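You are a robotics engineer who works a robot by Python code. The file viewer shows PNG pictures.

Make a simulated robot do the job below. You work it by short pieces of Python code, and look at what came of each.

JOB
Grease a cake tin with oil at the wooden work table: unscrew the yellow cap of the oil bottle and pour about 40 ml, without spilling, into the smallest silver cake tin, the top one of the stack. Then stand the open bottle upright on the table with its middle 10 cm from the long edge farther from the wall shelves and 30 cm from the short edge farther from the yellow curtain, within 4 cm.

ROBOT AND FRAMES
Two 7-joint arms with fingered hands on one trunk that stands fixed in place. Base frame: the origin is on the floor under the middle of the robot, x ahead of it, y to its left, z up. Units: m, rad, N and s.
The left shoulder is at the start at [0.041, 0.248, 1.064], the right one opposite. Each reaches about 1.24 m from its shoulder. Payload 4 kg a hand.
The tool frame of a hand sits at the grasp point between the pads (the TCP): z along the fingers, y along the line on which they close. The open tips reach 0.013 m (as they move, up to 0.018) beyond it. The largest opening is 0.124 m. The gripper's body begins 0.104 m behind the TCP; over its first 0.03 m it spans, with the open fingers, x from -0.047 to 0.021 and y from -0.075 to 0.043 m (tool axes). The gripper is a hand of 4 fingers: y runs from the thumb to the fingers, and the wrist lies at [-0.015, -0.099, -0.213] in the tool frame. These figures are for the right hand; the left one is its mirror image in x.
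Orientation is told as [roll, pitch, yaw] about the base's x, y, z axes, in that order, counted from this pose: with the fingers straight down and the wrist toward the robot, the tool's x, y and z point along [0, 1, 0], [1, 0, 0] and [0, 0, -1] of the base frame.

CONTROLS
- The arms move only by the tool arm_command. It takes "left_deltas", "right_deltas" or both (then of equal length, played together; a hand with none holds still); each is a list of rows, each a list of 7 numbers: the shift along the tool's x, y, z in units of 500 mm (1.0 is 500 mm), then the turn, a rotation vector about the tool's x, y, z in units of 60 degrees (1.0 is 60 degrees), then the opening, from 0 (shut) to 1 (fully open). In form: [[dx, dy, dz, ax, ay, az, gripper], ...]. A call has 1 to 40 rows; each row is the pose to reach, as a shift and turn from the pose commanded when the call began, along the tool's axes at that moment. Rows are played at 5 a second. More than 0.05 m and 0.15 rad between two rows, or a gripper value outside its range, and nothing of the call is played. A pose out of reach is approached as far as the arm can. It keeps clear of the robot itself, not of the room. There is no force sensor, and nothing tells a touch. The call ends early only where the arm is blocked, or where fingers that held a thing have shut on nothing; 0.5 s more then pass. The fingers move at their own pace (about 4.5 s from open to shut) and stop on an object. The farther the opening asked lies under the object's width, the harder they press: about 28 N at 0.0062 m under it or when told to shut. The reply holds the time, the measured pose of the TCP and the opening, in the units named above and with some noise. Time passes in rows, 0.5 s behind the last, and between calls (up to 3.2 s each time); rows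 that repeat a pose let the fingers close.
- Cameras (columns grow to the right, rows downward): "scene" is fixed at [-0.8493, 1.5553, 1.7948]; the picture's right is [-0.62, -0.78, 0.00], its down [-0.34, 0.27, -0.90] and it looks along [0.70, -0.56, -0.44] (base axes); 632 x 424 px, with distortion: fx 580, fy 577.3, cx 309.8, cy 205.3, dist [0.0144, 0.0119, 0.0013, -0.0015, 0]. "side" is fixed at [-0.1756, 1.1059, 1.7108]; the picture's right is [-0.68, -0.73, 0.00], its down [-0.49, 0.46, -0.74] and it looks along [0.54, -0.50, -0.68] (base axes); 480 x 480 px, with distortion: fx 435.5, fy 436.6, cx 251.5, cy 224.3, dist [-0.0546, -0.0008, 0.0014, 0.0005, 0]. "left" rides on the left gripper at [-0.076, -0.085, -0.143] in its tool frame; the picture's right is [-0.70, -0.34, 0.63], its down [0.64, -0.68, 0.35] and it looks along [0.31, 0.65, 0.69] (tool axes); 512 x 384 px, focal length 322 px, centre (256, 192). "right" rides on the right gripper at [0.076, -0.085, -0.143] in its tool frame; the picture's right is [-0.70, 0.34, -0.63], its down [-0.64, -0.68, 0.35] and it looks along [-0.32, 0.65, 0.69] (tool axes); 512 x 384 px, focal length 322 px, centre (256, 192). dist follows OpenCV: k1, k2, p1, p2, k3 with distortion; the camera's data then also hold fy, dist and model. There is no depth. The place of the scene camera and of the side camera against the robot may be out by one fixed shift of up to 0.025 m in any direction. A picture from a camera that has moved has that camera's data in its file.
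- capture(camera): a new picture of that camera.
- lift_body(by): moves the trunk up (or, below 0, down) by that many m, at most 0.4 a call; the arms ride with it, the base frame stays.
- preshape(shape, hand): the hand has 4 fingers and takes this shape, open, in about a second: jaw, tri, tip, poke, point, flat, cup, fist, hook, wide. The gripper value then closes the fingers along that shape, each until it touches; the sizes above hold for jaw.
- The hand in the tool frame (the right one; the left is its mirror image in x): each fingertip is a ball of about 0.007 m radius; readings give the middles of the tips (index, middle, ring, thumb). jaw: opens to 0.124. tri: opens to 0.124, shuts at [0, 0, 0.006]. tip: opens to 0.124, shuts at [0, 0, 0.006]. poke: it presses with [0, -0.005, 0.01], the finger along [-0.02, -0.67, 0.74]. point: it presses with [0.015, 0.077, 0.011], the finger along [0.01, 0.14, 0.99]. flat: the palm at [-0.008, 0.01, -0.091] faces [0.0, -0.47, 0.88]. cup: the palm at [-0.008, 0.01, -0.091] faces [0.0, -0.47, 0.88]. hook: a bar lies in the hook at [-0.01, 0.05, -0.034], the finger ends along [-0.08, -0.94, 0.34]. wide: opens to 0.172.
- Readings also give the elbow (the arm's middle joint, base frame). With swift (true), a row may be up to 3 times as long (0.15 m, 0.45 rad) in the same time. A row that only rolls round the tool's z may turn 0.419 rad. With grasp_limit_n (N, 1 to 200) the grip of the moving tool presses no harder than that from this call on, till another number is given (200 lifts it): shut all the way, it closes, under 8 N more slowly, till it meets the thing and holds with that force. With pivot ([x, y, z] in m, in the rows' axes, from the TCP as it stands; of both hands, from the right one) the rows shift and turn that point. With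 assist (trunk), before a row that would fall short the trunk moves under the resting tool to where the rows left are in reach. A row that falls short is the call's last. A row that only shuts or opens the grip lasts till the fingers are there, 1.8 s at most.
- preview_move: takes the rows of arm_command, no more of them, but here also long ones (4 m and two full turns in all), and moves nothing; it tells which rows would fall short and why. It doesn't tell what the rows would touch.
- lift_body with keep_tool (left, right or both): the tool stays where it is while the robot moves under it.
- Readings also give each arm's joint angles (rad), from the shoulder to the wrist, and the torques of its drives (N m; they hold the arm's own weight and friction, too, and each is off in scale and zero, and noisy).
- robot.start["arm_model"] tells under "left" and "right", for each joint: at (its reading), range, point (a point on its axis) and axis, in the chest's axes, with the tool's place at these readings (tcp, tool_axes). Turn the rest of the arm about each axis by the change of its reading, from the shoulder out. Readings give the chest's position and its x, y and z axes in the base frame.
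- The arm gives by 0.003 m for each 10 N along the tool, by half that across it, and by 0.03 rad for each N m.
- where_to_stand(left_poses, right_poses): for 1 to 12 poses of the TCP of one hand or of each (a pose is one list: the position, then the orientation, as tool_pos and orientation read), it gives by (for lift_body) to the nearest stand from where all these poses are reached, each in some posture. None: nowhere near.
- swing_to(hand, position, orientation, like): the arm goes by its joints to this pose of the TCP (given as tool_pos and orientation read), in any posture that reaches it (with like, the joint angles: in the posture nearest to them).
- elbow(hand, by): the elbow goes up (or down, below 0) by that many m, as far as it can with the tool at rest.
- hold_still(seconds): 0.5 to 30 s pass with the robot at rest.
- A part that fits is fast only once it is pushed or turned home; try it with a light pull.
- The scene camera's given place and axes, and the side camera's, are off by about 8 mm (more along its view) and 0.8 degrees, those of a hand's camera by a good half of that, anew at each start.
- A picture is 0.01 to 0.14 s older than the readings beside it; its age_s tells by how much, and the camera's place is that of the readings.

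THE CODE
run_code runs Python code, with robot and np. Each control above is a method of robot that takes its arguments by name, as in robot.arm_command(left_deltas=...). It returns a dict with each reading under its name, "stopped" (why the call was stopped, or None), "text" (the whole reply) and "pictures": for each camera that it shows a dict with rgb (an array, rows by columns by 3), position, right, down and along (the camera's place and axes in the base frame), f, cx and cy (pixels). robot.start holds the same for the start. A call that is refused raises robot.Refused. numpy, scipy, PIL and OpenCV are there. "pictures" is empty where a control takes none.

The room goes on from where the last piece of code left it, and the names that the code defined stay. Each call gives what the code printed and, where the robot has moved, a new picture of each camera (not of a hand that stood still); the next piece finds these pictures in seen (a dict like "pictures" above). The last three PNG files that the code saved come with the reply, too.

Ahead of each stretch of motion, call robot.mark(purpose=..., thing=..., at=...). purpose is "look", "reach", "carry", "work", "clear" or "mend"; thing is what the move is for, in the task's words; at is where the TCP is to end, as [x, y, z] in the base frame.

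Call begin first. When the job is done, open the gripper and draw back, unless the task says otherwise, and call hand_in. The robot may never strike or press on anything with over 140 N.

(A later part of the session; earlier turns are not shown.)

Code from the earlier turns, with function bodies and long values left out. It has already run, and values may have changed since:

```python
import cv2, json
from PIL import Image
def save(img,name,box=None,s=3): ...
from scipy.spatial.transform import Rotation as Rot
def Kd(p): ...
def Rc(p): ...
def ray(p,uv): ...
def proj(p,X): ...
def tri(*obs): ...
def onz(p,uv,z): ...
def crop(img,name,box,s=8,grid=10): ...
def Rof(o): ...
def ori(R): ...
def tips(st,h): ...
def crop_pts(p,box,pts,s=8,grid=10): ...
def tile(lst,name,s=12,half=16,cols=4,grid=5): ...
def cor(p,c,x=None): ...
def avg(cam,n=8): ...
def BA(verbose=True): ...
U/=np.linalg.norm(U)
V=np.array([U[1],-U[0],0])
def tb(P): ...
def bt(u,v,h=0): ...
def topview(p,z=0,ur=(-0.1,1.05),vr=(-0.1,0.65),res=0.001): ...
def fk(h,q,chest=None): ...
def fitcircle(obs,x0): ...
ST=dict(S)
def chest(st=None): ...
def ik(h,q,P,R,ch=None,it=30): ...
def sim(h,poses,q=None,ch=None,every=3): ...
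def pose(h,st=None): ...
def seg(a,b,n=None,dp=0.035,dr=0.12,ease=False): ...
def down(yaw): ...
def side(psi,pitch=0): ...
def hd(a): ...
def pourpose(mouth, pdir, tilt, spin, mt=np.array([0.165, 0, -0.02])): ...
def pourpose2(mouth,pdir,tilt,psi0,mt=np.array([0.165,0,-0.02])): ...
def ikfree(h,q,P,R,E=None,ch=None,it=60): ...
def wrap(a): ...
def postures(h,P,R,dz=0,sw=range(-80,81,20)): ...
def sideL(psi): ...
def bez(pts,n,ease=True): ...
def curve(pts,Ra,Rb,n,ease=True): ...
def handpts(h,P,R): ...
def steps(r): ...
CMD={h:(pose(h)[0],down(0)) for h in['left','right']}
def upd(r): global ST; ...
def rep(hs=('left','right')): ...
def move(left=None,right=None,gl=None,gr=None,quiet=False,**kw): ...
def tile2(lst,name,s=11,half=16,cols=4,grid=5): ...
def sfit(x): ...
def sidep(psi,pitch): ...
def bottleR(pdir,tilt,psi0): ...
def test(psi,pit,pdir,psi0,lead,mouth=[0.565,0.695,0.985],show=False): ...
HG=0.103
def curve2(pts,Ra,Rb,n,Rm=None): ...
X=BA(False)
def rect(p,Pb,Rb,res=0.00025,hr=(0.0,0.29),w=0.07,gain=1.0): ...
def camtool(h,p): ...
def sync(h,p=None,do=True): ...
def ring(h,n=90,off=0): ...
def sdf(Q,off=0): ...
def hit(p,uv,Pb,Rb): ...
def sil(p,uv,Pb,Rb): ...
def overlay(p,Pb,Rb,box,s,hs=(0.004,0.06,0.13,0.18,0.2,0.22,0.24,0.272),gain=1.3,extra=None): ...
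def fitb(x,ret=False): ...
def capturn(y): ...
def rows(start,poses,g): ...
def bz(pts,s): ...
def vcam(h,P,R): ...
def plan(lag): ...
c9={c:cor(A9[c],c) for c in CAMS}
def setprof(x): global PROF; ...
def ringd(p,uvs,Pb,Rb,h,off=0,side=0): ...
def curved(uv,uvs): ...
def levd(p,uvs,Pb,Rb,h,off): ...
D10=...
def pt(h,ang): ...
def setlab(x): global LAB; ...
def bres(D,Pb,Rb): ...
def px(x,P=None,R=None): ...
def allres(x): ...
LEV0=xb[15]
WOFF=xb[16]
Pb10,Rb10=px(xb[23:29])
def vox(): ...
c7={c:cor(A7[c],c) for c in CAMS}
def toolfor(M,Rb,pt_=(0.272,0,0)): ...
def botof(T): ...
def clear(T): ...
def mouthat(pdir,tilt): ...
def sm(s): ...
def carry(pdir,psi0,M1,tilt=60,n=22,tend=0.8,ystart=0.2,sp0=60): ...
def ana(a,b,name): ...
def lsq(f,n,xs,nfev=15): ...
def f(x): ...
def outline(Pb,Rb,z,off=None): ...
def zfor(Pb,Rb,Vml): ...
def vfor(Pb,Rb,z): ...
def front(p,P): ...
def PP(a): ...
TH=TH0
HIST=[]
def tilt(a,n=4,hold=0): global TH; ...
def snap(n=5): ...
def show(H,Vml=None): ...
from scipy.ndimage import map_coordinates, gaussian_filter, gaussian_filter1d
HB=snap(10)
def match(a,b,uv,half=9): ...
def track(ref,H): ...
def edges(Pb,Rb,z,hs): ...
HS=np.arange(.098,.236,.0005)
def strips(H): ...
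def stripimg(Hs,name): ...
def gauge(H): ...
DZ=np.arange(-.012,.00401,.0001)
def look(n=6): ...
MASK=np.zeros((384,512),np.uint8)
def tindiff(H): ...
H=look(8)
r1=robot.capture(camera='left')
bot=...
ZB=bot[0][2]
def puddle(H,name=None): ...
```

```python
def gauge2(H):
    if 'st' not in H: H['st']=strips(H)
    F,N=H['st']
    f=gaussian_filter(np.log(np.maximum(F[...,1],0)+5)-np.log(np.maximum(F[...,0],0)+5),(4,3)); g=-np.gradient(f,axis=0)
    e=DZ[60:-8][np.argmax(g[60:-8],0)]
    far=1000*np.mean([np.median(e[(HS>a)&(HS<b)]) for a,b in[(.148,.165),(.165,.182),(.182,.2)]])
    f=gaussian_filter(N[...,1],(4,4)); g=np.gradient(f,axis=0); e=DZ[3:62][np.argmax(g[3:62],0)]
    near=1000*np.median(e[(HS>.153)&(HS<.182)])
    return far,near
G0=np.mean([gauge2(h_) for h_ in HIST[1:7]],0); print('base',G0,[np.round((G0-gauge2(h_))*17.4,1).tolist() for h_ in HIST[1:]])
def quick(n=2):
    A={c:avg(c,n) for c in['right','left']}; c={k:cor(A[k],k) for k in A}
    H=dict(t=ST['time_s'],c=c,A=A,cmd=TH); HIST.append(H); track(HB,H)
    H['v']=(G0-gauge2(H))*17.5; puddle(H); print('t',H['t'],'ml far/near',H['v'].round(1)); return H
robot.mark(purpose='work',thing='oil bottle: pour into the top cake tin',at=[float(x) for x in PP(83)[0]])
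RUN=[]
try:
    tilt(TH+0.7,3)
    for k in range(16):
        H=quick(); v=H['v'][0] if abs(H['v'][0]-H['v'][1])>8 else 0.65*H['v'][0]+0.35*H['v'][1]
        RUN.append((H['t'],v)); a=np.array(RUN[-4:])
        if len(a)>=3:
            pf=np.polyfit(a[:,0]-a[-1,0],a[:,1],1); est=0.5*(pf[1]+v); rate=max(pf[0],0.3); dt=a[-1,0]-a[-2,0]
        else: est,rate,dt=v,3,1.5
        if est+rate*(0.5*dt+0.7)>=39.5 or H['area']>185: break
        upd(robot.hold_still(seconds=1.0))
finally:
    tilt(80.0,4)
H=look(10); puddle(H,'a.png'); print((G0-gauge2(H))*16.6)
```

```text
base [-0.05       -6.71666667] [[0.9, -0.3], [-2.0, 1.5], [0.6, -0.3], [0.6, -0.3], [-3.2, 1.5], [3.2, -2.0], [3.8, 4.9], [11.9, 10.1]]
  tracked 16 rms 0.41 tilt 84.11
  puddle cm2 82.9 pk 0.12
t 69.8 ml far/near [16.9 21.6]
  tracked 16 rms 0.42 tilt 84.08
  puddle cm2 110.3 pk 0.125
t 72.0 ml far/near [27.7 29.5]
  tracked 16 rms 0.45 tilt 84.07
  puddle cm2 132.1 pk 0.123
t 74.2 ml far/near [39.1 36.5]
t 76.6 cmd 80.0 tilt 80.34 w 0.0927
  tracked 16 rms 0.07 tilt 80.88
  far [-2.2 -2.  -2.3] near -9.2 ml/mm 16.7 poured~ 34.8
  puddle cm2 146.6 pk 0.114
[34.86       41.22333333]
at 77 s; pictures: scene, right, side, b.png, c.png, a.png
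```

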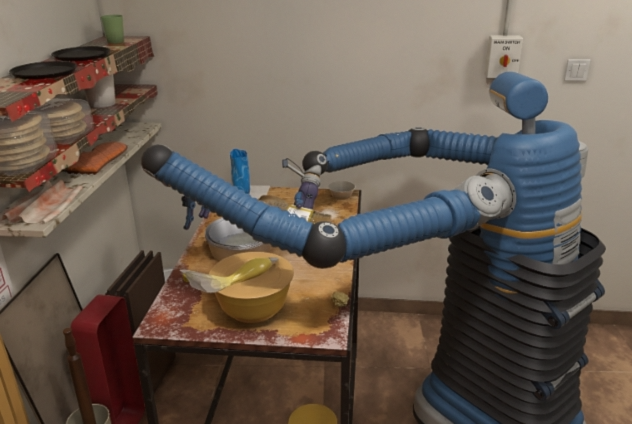

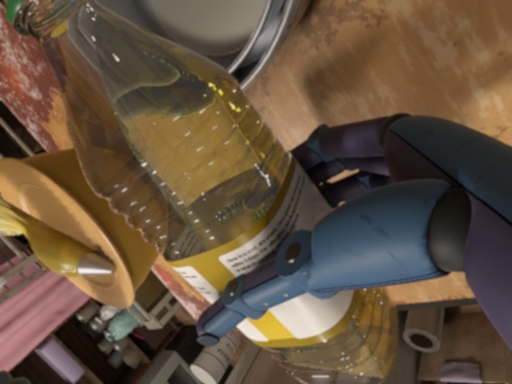

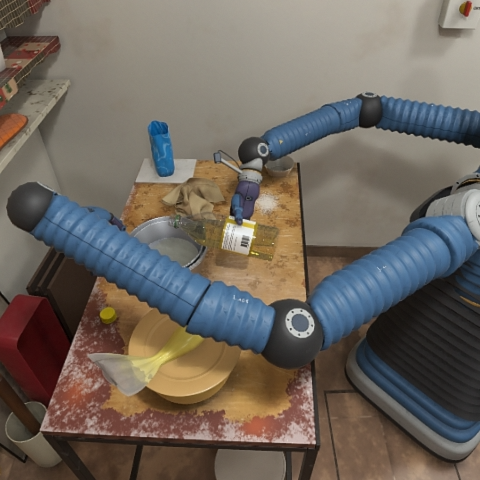

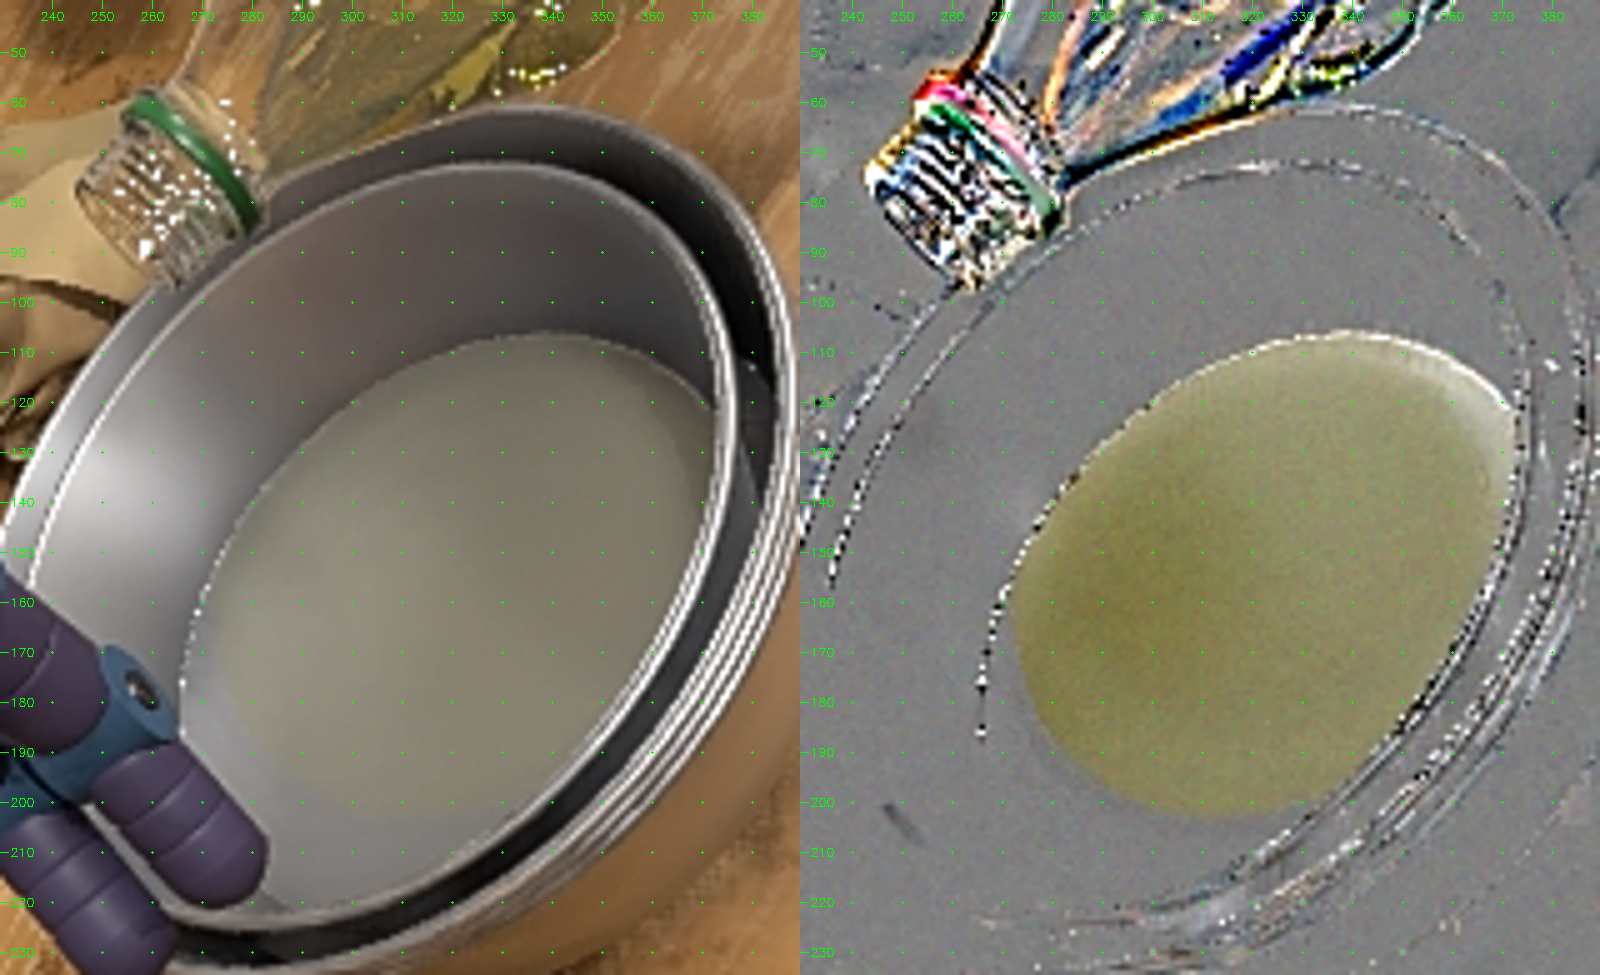

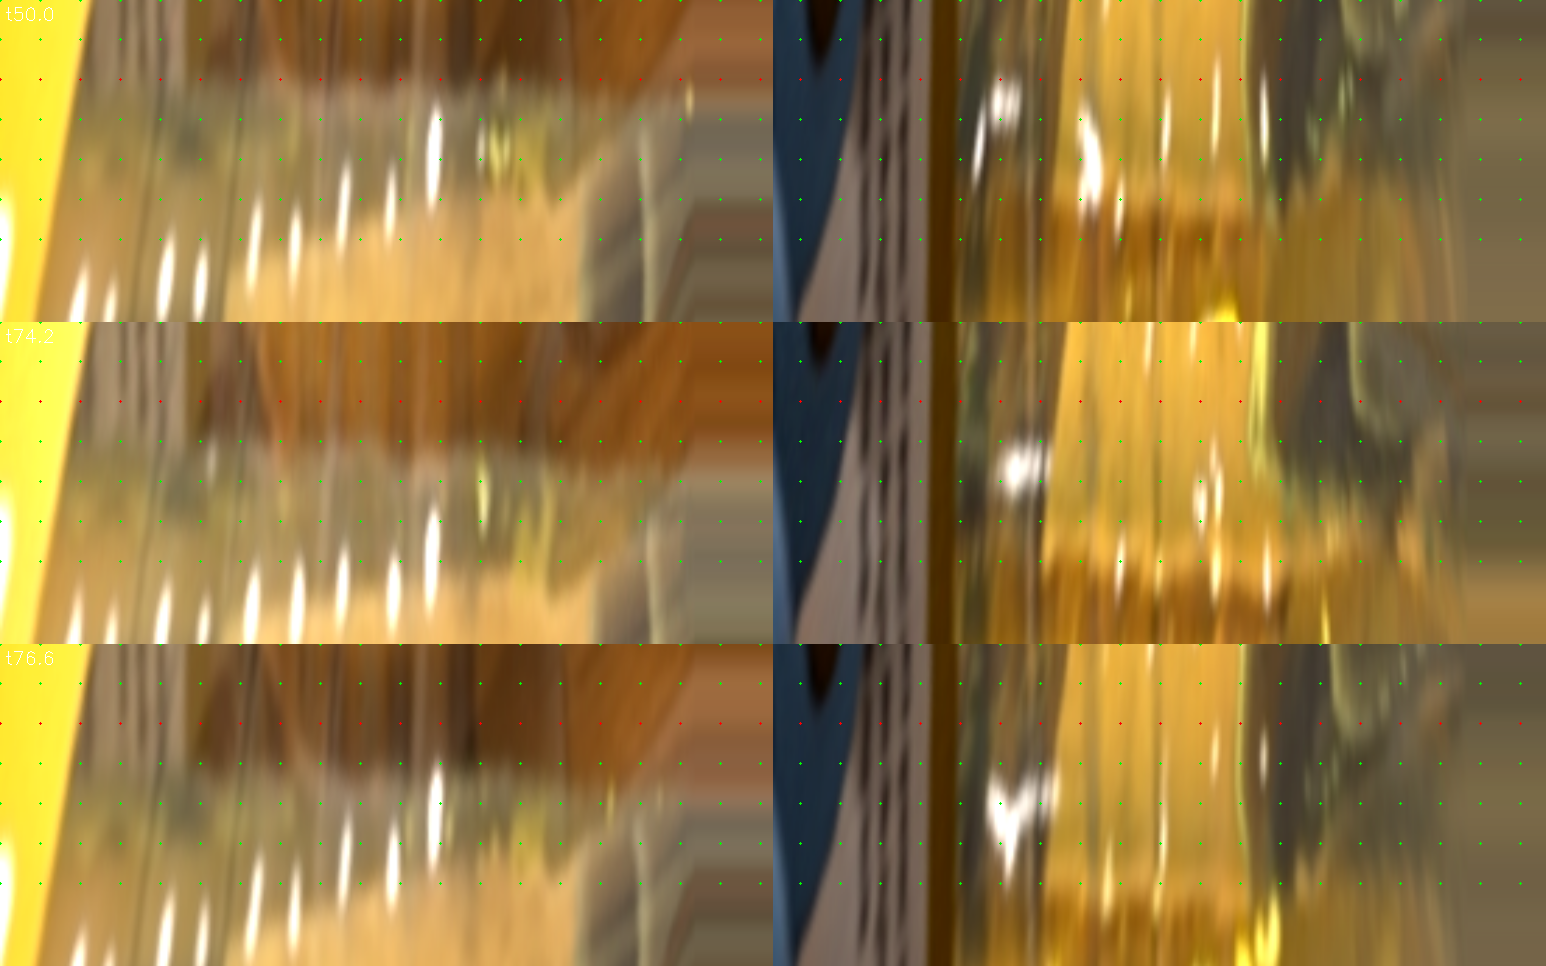

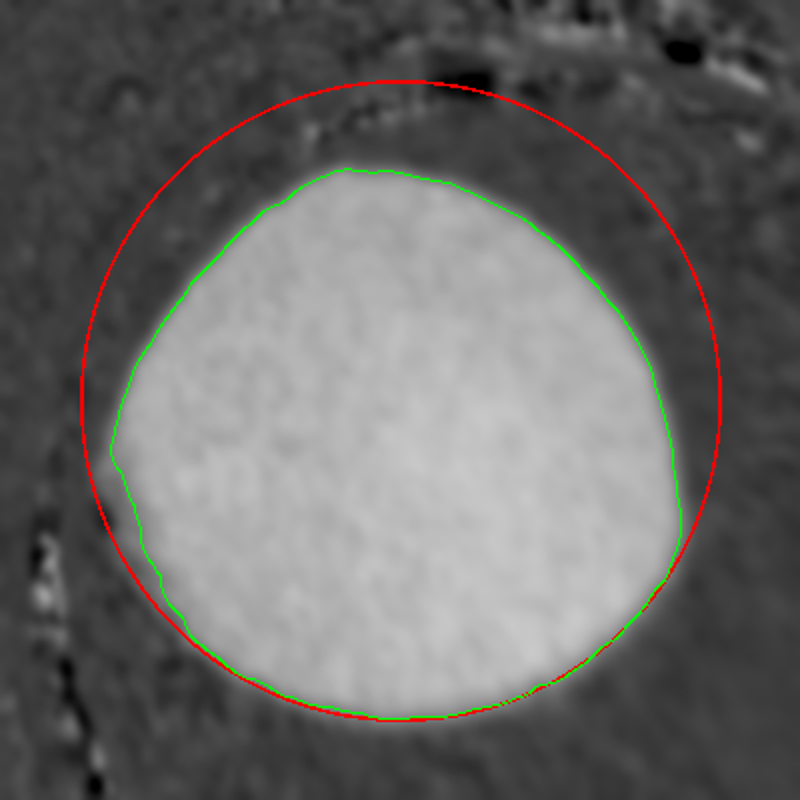

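```python
H=snap(12); track(HB,H); print((G0-gauge2(H))*16.6)
def prad(H):
    g=np.arange(-.1,.1,.0005); G=np.stack([*np.meshgrid(bot[0][0]+g,bot[0][1]-g),np.full((400,400),ZB)],-1)
    uv=proj(HB['c']['left'],G.reshape(-1,3)).reshape(400,400,2).astype(np.float32)
    def yel(im):
        im=gaussian_filter(im.astype(float),(.8,.8,0)); y=np.log(im[...,1]+1)-np.log(im[...,2]+1); return y-np.median(y[85:100,320:345])
    D=gaussian_filter(cv2.remap((yel(H['c']['left']['rgb'])-yel(HB['c']['left']['rgb'])).astype(np.float32),uv[...,0],uv[...,1],cv2.INTER_LINEAR),2)
    rs=np.arange(0,200); pr_=np.mean([map_coordinates(D,[242-rs*np.sin(a),177.5+rs*np.cos(a)],order=1) for a in np.radians(np.arange(5,85,2))],0)
    return rs[np.argmax(pr_<pr_[5:20].mean()*0.42)]*.05
for h_ in HIST[-6:]:
    r_=prad(h_); print(h_['t'],'r cm',r_,'area',round(np.pi*r_**2,1),'gauge',((G0-gauge2(h_))*(17.4 if h_['th']>82 else 16.6)).round(1))
sync('right',H['A']['right']); Pt,Rt=CMD['right']; INH=(Rt.T@(H['Pb']-Pt),Rt.T@H['Rb'])
print('centre in tool',(Rt.T@(H['Pb']+H['Rb']@[HG,0,0]-Pt)).round(4),'rot',np.degrees(Rot.from_matrix(Rt.T@H['Rb']).as_rotvec()).round(2))
print(tb(X['cFR']),tb(X['cNR']))
GOAL=bt(0.299,0.097,0)
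def back(psiE,n=26,tstart=0.0,yend=0.85,spE=72,hE=0.012):
    T0=CMD['right']; Pb,Rb_=botof(T0); th0=np.degrees(np.arccos(Rb_[2,0])); pd0=np.degrees(np.arctan2(Rb_[1,0],Rb_[0,0]))
    Ru=Rot.from_rotvec(-hd(pd0+90)*np.radians(th0)).as_matrix()@Rb_; y0=np.degrees(np.arctan2(Ru[1,2],Ru[0,2]))
    T1=toolfor(GOAL+[0,0,hE],side(psiE),(0,0,0)); out=[]
    for i in range(1,n+1):
        u=i/n; s=sm((u-0.1)/0.9); et=sm((u-tstart)/(0.97-tstart)); ey=sm((u-0.05)/(yend-0.05))
        y=y0+(psiE-y0)*ey; sp=(y0-pd0)+(spE-(y0-pd0))*ey
        out.append((bz([T0[0],T0[0]+[0,0,.04]-.04*U-.04*V,T1[0]+[0,0,.06],T1[0]],s),bottleR(y-sp,th0*(1-et),y)@INH[1].T))
    return out
for psiE,kw in[(125,dict(spE=90)),(115,dict(spE=85)),(105,dict(spE=75))]:
    pr=back(psiE,**kw); Tg=toolfor(GOAL,side(psiE),(0,0,0)); away=[(Tg[0]-0.09*hd(psiE-6)+[0,0,.02],Tg[1])]
    print(psiE,np.round(steps(rows(CMD['right'],pr,0)),3),robot.preview_move(right_deltas=rows(CMD['right'],pr+[Tg]+away,0))['text'].split('\n')[0][:200])
    sim('right',pr+[Tg]+away,every=6)
for T_ in pr[::3]: print(clear(T_))
```

```text
t 76.6 cmd 80.0 tilt 80.35 w 0.0927
  tracked 16 rms 0.07 tilt 80.89
[38.18       41.22333333]
56.2 r cm 4.4 area 60.8 gauge [11.9 10.1]
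69.8 r cm 5.5 area 95.0 gauge [16.8 21.5]
72.0 r cm 6.3500000000000005 area 126.7 gauge [27.5 29.3]
74.2 r cm 7.25 area 165.1 gauge [38.9 36.2]
76.6 r cm 7.95 area 198.6 gauge [34.9 41.2]
76.6 r cm 8.0 area 201.1 gauge [38.2 41.2]
right true-cmd [ 0.4  0.9 -1.4] [-0.29  0.21  0.08]
centre in tool [-0.0027  0.017  -0.0004] rot [6.26 6.34 3.18]
[-1.30815658e-03  1.50031242e-03 -9.04767483e-05] [9.60400254e-01 1.13382130e-03 8.57920264e-05]
125 [0.02  0.085] every row is in reach
0 err 0.000 [ 1.67 -0.28 -1.49  1.3  -0.99  0.9  -1.11] elb [ 0.53 -0.07  1.04] [-0.02 -0.23  0.2 ] wr [0.29 0.14 0.23]
6 err 0.000 [ 1.71 -0.21 -1.52  1.44 -1.15  0.72 -1.13] elb [ 0.54 -0.1   1.06] [-0.06 -0.24  0.22] wr [0.28 0.1  0.24]
12 err 0.000 [ 1.87  0.   -1.68  1.74 -1.63  0.32 -0.92] elb [ 0.56 -0.21  1.13] [-0.14 -0.31  0.29] wr [0.22 0.   0.23]
18 err 0.000 [ 1.57  0.22 -1.53  1.93 -2.48  0.35 -0.73] elb [ 0.55 -0.32  0.99] [-0.22 -0.39  0.15] wr [ 0.14 -0.07  0.17]
24 err 0.000 [ 1.39  0.25 -1.45  1.93 -2.73  0.28 -0.83] elb [ 0.53 -0.34  0.9 ] [-0.21 -0.42  0.06] wr [ 0.12 -0.08  0.11]
27 err 0.000 [ 1.48  0.41 -1.51  1.95 -2.65  0.14 -0.82] elb [ 0.52 -0.42  0.95] [-0.26 -0.48  0.11] wr [ 0.04 -0.11  0.12]
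115 [0.02  0.088] every row is in reach
0 err 0.000 [ 1.67 -0.28 -1.49  1.3  -0.99  0.9  -1.11] elb [ 0.53 -0.07  1.04] [-0.02 -0.23  0.2 ] wr [0.29 0.14 0.23]
6 err 0.000 [ 1.74 -0.21 -1.54  1.46 -1.17  0.7  -1.09] elb [ 0.54 -0.1   1.07] [-0.06 -0.24  0.23] wr [0.29 0.09 0.24]
12 err 0.000 [ 1.95 -0.01 -1.74  1.79 -1.96  0.33 -0.5 ] elb [ 0.55 -0.2   1.17] [-0.13 -0.31  0.33] wr [ 0.23 -0.01  0.24]
18 err 0.000 [ 1.59  0.2  -1.55  2.   -2.78  0.56 -0.4 ] elb [ 0.55 -0.31  1.  ] [-0.21 -0.38  0.16] wr [ 0.17 -0.1   0.17]
24 err 0.000 [ 1.18  0.2  -1.28  2.01 -2.84  0.56 -0.92] elb [ 0.49 -0.31  0.8 ] [-0.17 -0.43 -0.04] wr [ 0.16 -0.11  0.11]
27 err 0.000 [ 1.21  0.38 -1.27  2.08 -2.72  0.47 -0.96] elb [ 0.48 -0.4   0.83] [-0.22 -0.5  -0.01] wr [ 0.08 -0.15  0.12]
105 [0.019 0.092] every row is in reach
0 err 0.000 [ 1.67 -0.28 -1.49  1.3  -0.99  0.9  -1.11] elb [ 0.53 -0.07  1.04] [-0.02 -0.23  0.2 ] wr [0.29 0.14 0.23]
6 err 0.000 [ 1.76 -0.21 -1.56  1.46 -1.18  0.7  -1.06] elb [ 0.54 -0.1   1.08] [-0.05 -0.24  0.24] wr [0.29 0.09 0.25]
12 err 0.000 [ 2.   -0.02 -1.75  1.82 -2.1   0.42 -0.3 ] elb [ 0.54 -0.2   1.2 ] [-0.12 -0.31  0.36] wr [ 0.25 -0.03  0.25]
18 err 0.000 [ 1.46  0.16 -1.44  2.05 -2.83  0.84 -0.48] elb [ 0.54 -0.29  0.94] [-0.19 -0.38  0.1 ] wr [ 0.21 -0.12  0.18]
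24 err 0.000 [ 0.65 -0.1  -0.89  2.06 -2.84  0.88 -1.55] elb [ 0.31 -0.17  0.62] [ 0.06 -0.45 -0.22] wr [ 0.2  -0.13  0.11]
27 err 0.000 [ 0.66  0.05 -0.8   2.18 -2.7   0.9  -1.57] elb [ 0.32 -0.25  0.62] [ 0.   -0.5  -0.22] wr [ 0.12 -0.18  0.12]
{'tilt': 80.5, 'tab': 0.066, 'rim': 0.021, 'htab': 0.052, 'hrim': 0.036, 'mouth': [0.494, 0.349, 0.149], 'foot': [0.52, 0.08, 0.1]}
{'tilt': 75.4, 'tab': 0.061, 'rim': 0.028, 'htab': 0.053, 'hrim': 0.033, 'mouth': [0.491, 0.346, 0.165], 'foot': [0.52, 0.08, 0.1]}
{'tilt': 65.7, 'tab': 0.059, 'rim': 0.049, 'htab': 0.064, 'hrim': 0.042, 'mouth': [0.475, 0.328, 0.202], 'foot': [0.51, 0.08, 0.09]}
{'tilt': 52.8, 'tab': 0.057, 'rim': 0.078, 'htab': 0.081, 'hrim': 0.073, 'mouth': [0.44, 0.293, 0.247], 'foot': [0.48, 0.08, 0.08]}
{'tilt': 38.6, 'tab': 0.053, 'rim': 0.111, 'htab': 0.096, 'hrim': 0.111, 'mouth': [0.391, 0.242, 0.286], 'foot': [0.43, 0.08, 0.07]}
{'tilt': 24.5, 'tab': 0.047, 'rim': 0.144, 'htab': 0.103, 'hrim': 0.155, 'mouth': [0.343, 0.187, 0.307], 'foot': [0.37, 0.08, 0.06]}
{'tilt': 12.3, 'tab': 0.036, 'rim': 0.17, 'htab': 0.1, 'hrim': 0.189, 'mouth': [0.31, 0.139, 0.307], 'foot': [0.32, 0.08, 0.04]}
{'tilt': 3.6, 'tab': 0.024, 'rim': 0.179, 'htab': 0.089, 'hrim': 0.202, 'mouth': [0.299, 0.108, 0.296], 'foot': [0.3, 0.09, 0.02]}
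{'tilt': 0.0, 'tab': 0.015, 'rim': 0.179, 'htab': 0.08, 'hrim': 0.203, 'mouth': [0.299, 0.097, 0.285], 'foot': [0.3, 0.1, 0.01]}
at 77 s; pictures: scene, side
```

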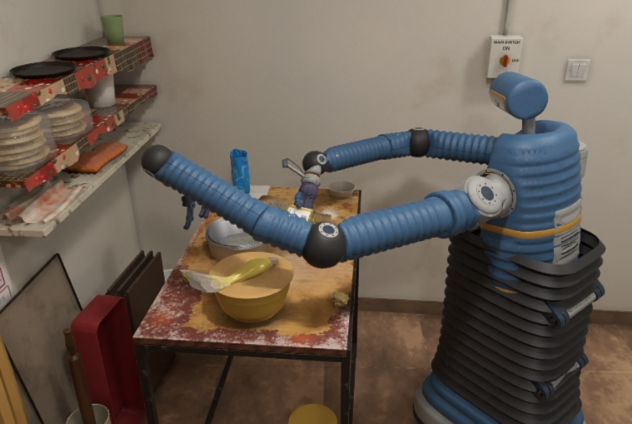

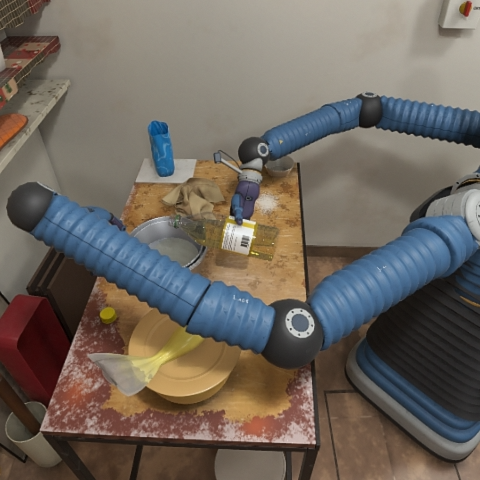

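```python
PSIE=124; GOAL=bt(0.299,0.099,0)
pr=back(PSIE,n=24,spE=90,hE=0.014)
tx=robot.preview_move(right_deltas=rows(CMD['right'],pr,0))['text']; assert tx.startswith('every'),tx
HP_=H
robot.mark(purpose='carry',thing='open oil bottle',at=[float(x) for x in toolfor(GOAL,side(PSIE),(0,0,0))[0]])
r=move(None,pr,None,0); print(r['right_fingertips'])
H=snap(8); track(HP_,H); print(tb(H['Pb']),H['Rb'][:,0])
Image.fromarray(overlay(H['c']['right'],H['Pb'],H['Rb'],(0,0,420,384),3.6,hs=(.004,.056,.1325,.18,.21,.24,.252))).save('a.png')
crop(np.clip(H['c']['right']['rgb']*1.5,0,255),'b.png',(130,120,320,290),7,10)
Image.fromarray(overlay(H['c']['side'],H['Pb'],H['Rb'],(230,115,310,240),9,hs=(.004,.056,.1325,.252))).save('c.png')
```

```text
t 82.3 stopped None chest [0.0071, 0.0061, 1.0678]
left [0.5263 0.8995 1.0323] dP [0.1 1.8 2.3] dR [ 0.15 -0.06 -0.18] w 0.0628 q [2.477, 1.513, -1.957, 1.115, 2.11, -1.85, -1.375] elb [0.87  0.059 0.259] tq [13.56, -33.32, 14.58, 1.62, 0.47, 0.51, 0.06]
right [0.5161 0.3807 0.9588] dP [-0.1 -2.6  0.2] dR [-0.17  0.06  0.15] w 0.0924 q [1.314, 0.229, -1.363, 1.941, -2.59, 0.358, -1.03] elb [-0.197 -0.426  0.027] tq [41.43, -4.14, 27.85, 11.76, -0.56, -1.68, 0.31]
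[[0.0079, 0.0544, 0.0053], [-0.0098, 0.0556, 0.0046], [-0.0265, 0.056, -0.0002], [-0.0013, -0.0386, 0.0077]]
t 82.3 cmd 80.0 tilt 0.24 w 0.0924
  tracked 8 rms 0.35 tilt 0.72
[0.29836093 0.09872652 0.01285793] [-0.00929662  0.008489    0.99992075]
at 82 s; pictures: scene, right, side, a.png, b.png, c.png
```

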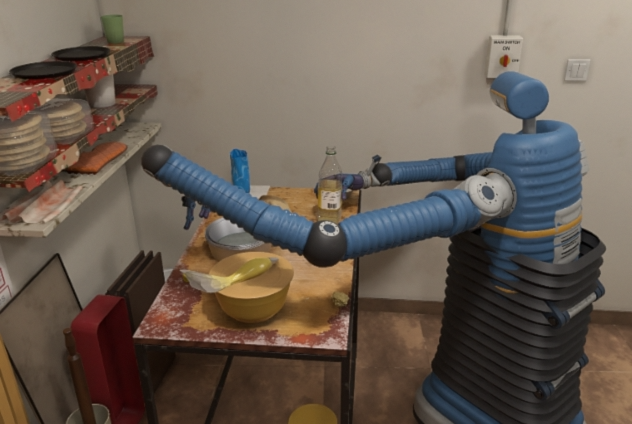

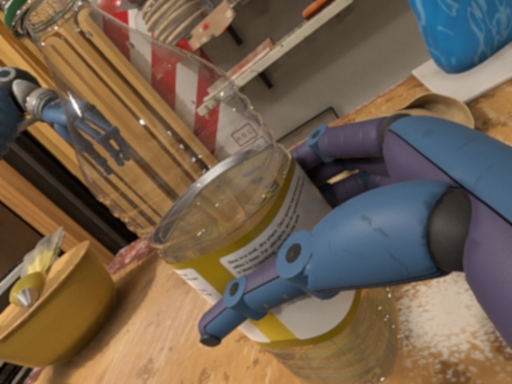

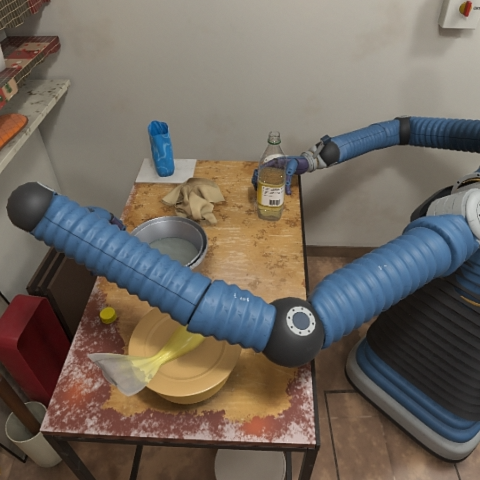

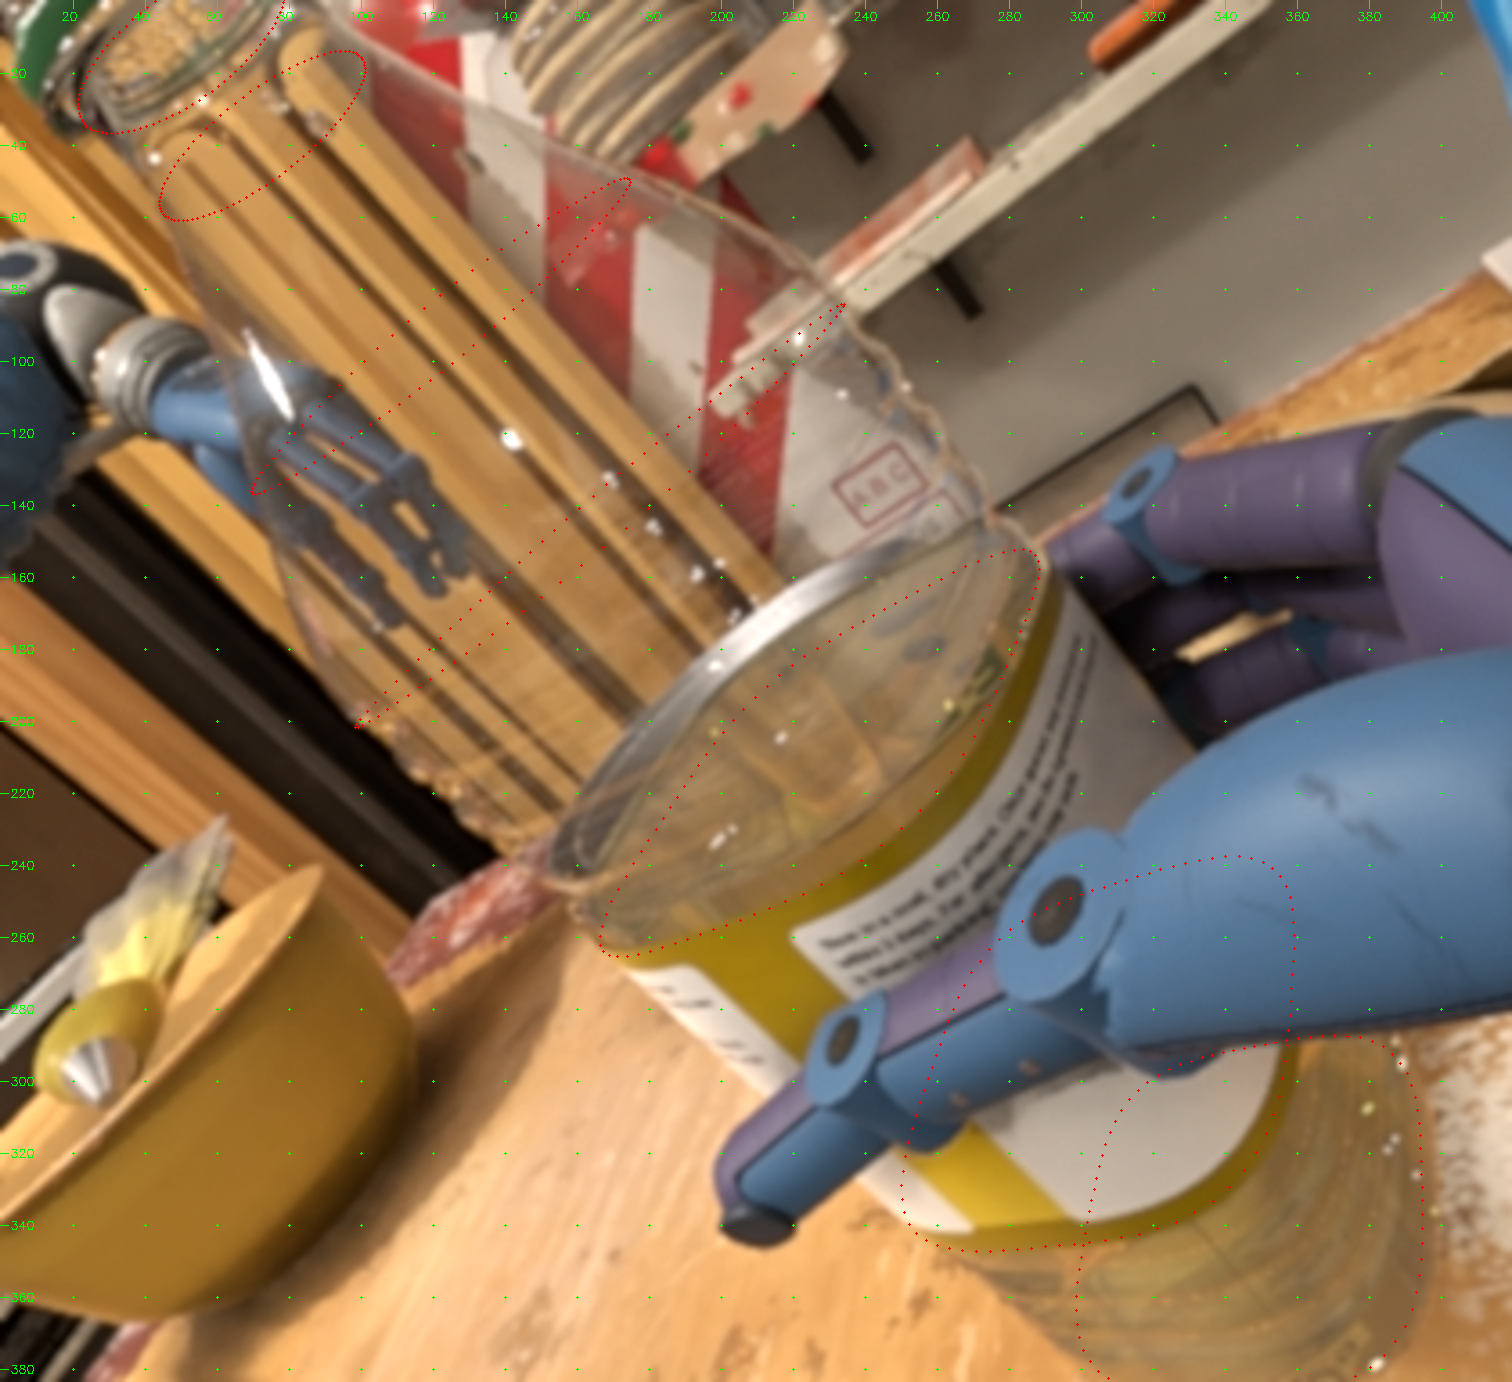

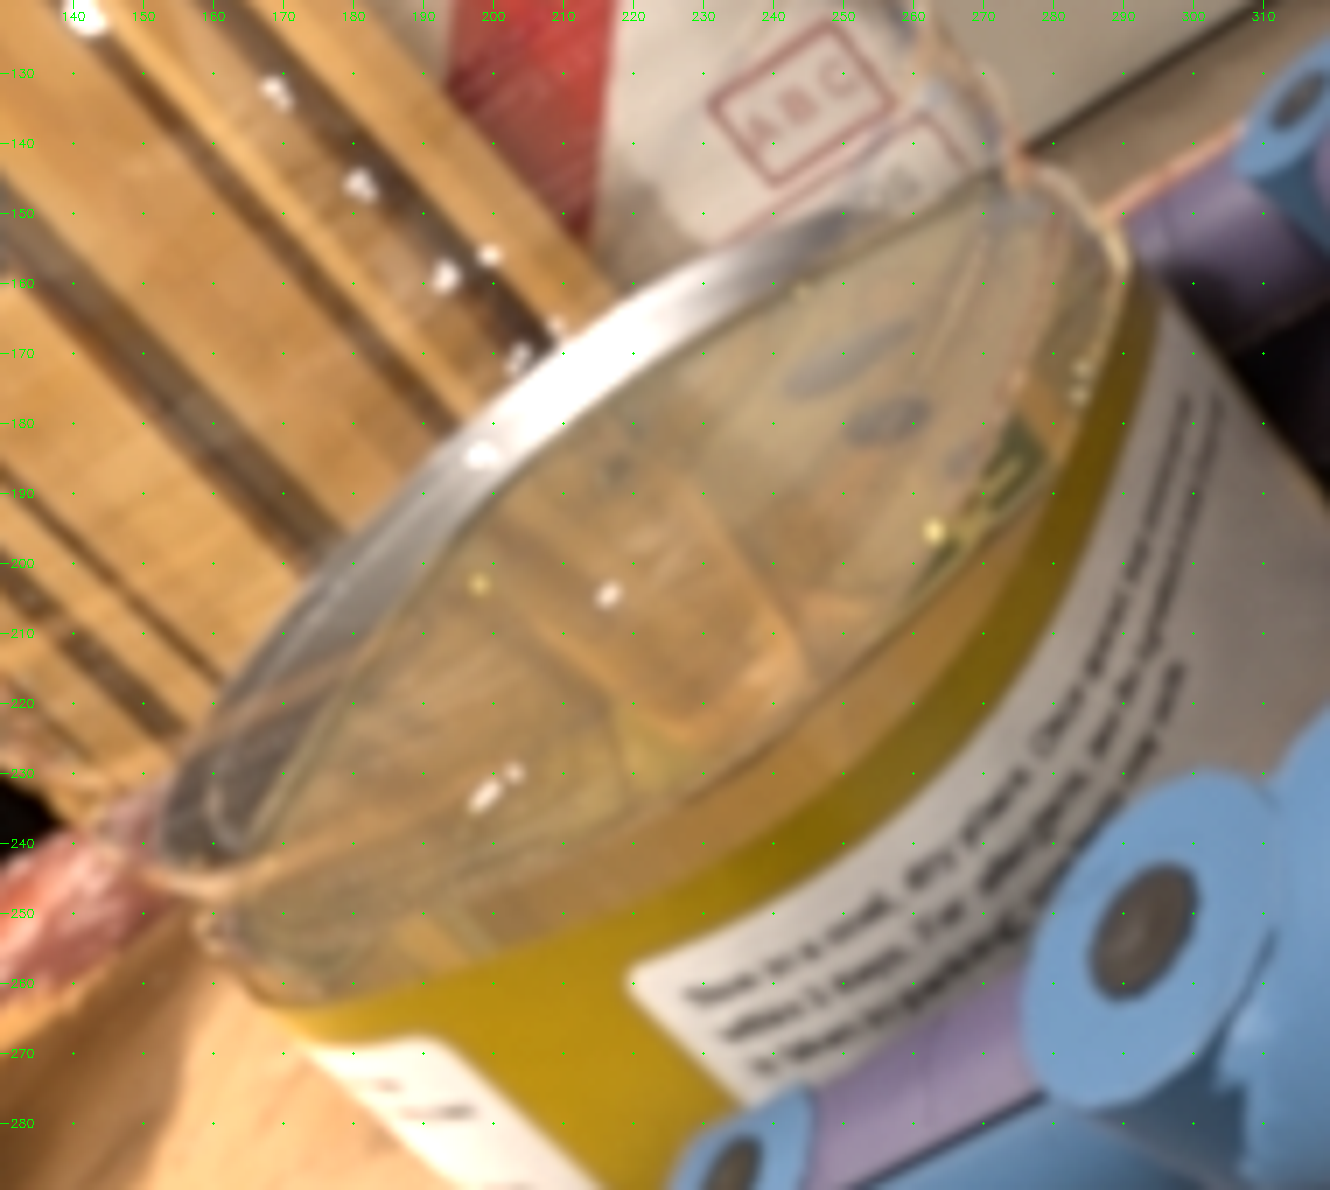

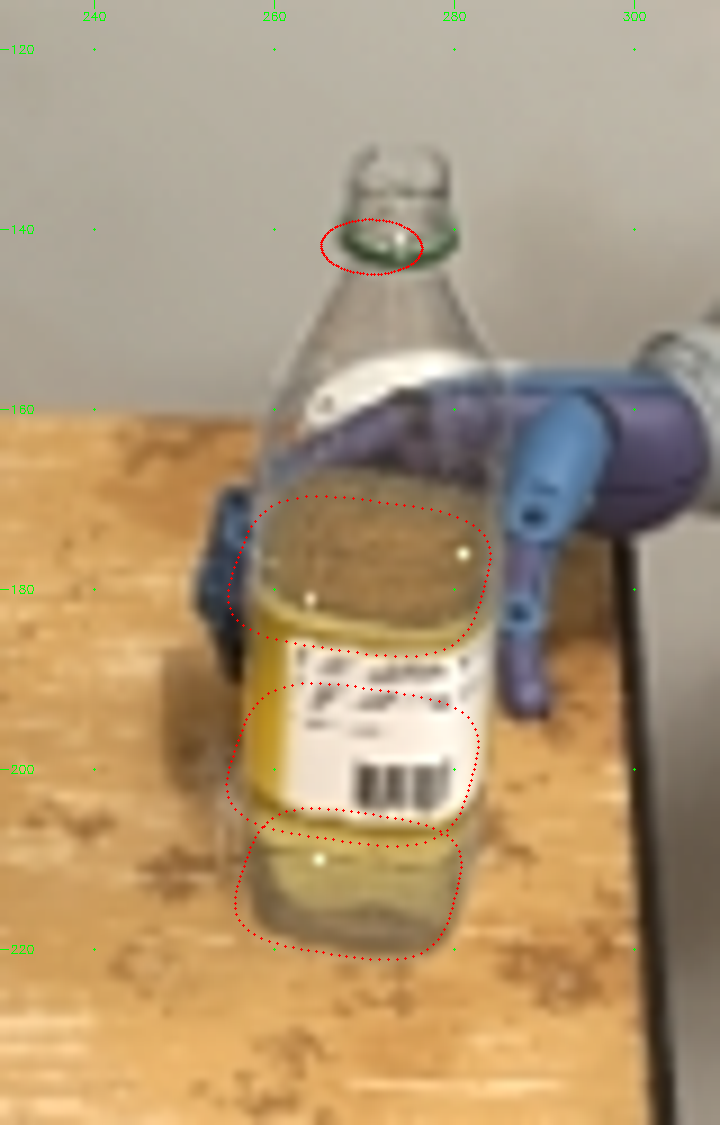

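```python
D=dict(p=H['c']['right'],sil=[(130,30),(160,43.5),(200,59.5),(225,75.5),(291.5,157),(325,200),(166,263),(210,302.5),(62,108),(77,158)],
 top=[(180,262),(200,256.5),(230,243),(252,225.5),(272,199),(285,173)],bot=[(290,346.5),(310,344),(335,335),(351,313),(265,346)],cor={0:(218.8,259.3),3:(298,339),4:(191,268),5:(271,342)},lev=[])
x,res=lsq(lambda x:bres(D,*px(x,H['Pb'],H['Rb'])),6,[.001]*3+[.01]*3); PbE,RbE=px(x,H['Pb'],H['Rb']); print(np.std(res),tb(PbE),RbE[:,0])
levE=np.array([(170,233.5),(180,216),(191,200),(205,185),(222,172),(240,161),(262,149.5),(175,252.5),(200,245),(226,234.5),(245,221),(260,206)])
x,res=lsq(lambda x:levd(D['p'],levE,PbE,RbE,.1375+x[0],WOFF),1,[.001]); print('level',.1375+x[0],np.round(res,1),'poured ml',(LEV0-.1375-x[0])*5166)
x,res=lsq(lambda x:levd(D10['p'],np.array(D10['lev']),Pb10,Rb10,.145+x[0],WOFF),1,[.001]); print('start level',.145+x[0])
cc=H['c']; sc_=cor(avg('scene'),'scene')
Image.fromarray(np.hstack([overlay(sc_,PbE,RbE,(305,135,355,225),10,hs=(.056,.1325,.252)),overlay(cc['side'],PbE,RbE,(245,125,300,225),9,hs=(.004,.056,.1325,.252))])).save('a.png')
```

```text
0.7054833913405604 [0.296771   0.09775071 0.01320402] [-0.0099142   0.01835165  0.99978244]
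level 0.13787428015927594 [-0.9  0.9  1.4  1.2  1.2  1.8  1.8 -0.8  0.7  2.3  2.8  4. ] poured ml 37.67959658011178
start level 0.14494382471743503
at 82 s; pictures: a.png
```

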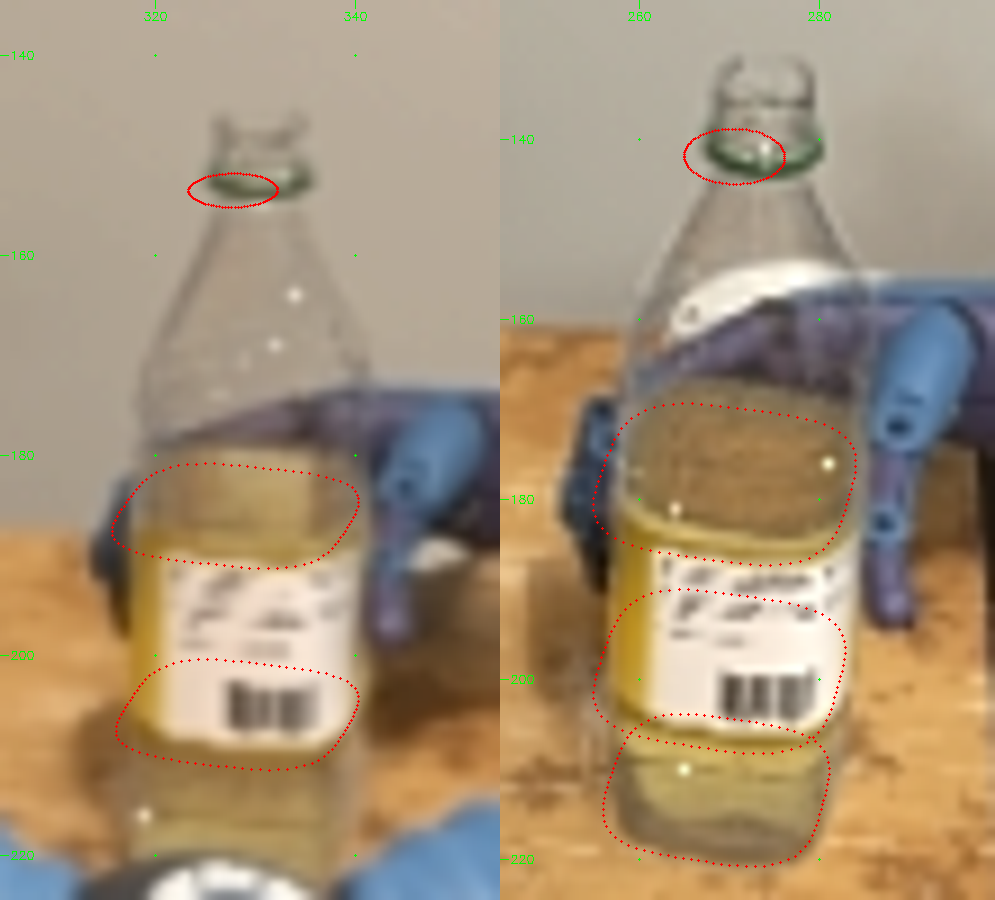

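```python
sync('right',H['A']['right']); P,R=CMD['right']
dR=Rot.from_rotvec(np.cross([0,0,1],np.radians(0.9)*V-np.radians(0.5)*U)).as_matrix()
Tg=(PbE+dR@(P-PbE)+0.004*V+0.002*U+[0,0,-0.0148],dR@R)
pd=seg(CMD['right'],Tg,5,ease=True)
robot.mark(purpose='carry',thing='open oil bottle',at=[float(x) for x in Tg[0]])
r=move(None,pd,None,0); print(r['right_fingertips'])
H['Pb'],H['Rb']=PbE,RbE; HE=H
H=snap(6); track(HE,H); print(tb(H['Pb']),H['Rb'][:,0]); sync('right',H['A']['right'],False)
ana(HE['A']['right'],H['A']['right'],'a.png')
Image.fromarray(overlay(H['c']['side'],GOAL,side(PSIE),(245,125,300,230),9,hs=(.004,.056,.1325,.252))).save('b.png')
```

```text
right true-cmd [-0.4 -0.1 -0.1] [-0.24  0.03  0.09]
t 83.6 stopped None chest [0.0068, 0.0068, 1.0687]
left [0.5264 0.8994 1.0323] dP [0.2 1.7 2.3] dR [ 0.15 -0.06 -0.18] w 0.0628 q [2.475, 1.513, -1.957, 1.115, 2.11, -1.848, -1.375] elb [0.87  0.059 0.259] tq [14.05, -32.67, 14.82, 1.74, 0.48, 0.5, -0.05]
right [0.5193 0.3861 0.9451] dP [ 0.3 -1.9  1.1] dR [ 0.38 -0.04  0.03] w 0.0924 q [1.276, 0.216, -1.353, 1.92, -2.557, 0.353, -1.086] elb [-0.19  -0.425  0.007] tq [41.41, -3.37, 27.13, 11.86, -0.4, -1.77, 0.22]
[[0.0079, 0.0544, 0.0053], [-0.0098, 0.0556, 0.0046], [-0.0265, 0.056, -0.0002], [-0.0013, -0.0386, 0.0077]]
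t 83.6 cmd 80.0 tilt 0.9 w 0.0924
  tracked 16 rms 0.58 tilt 1.05
[ 0.30026717  0.10099109 -0.00142095] [0.00471341 0.0177133  0.999832  ]
right true-cmd [-1.9 -0.1  0.1] [ 0.36 -0.13  0.03]
at 84 s; pictures: scene, right, side, a.png, b.png
```

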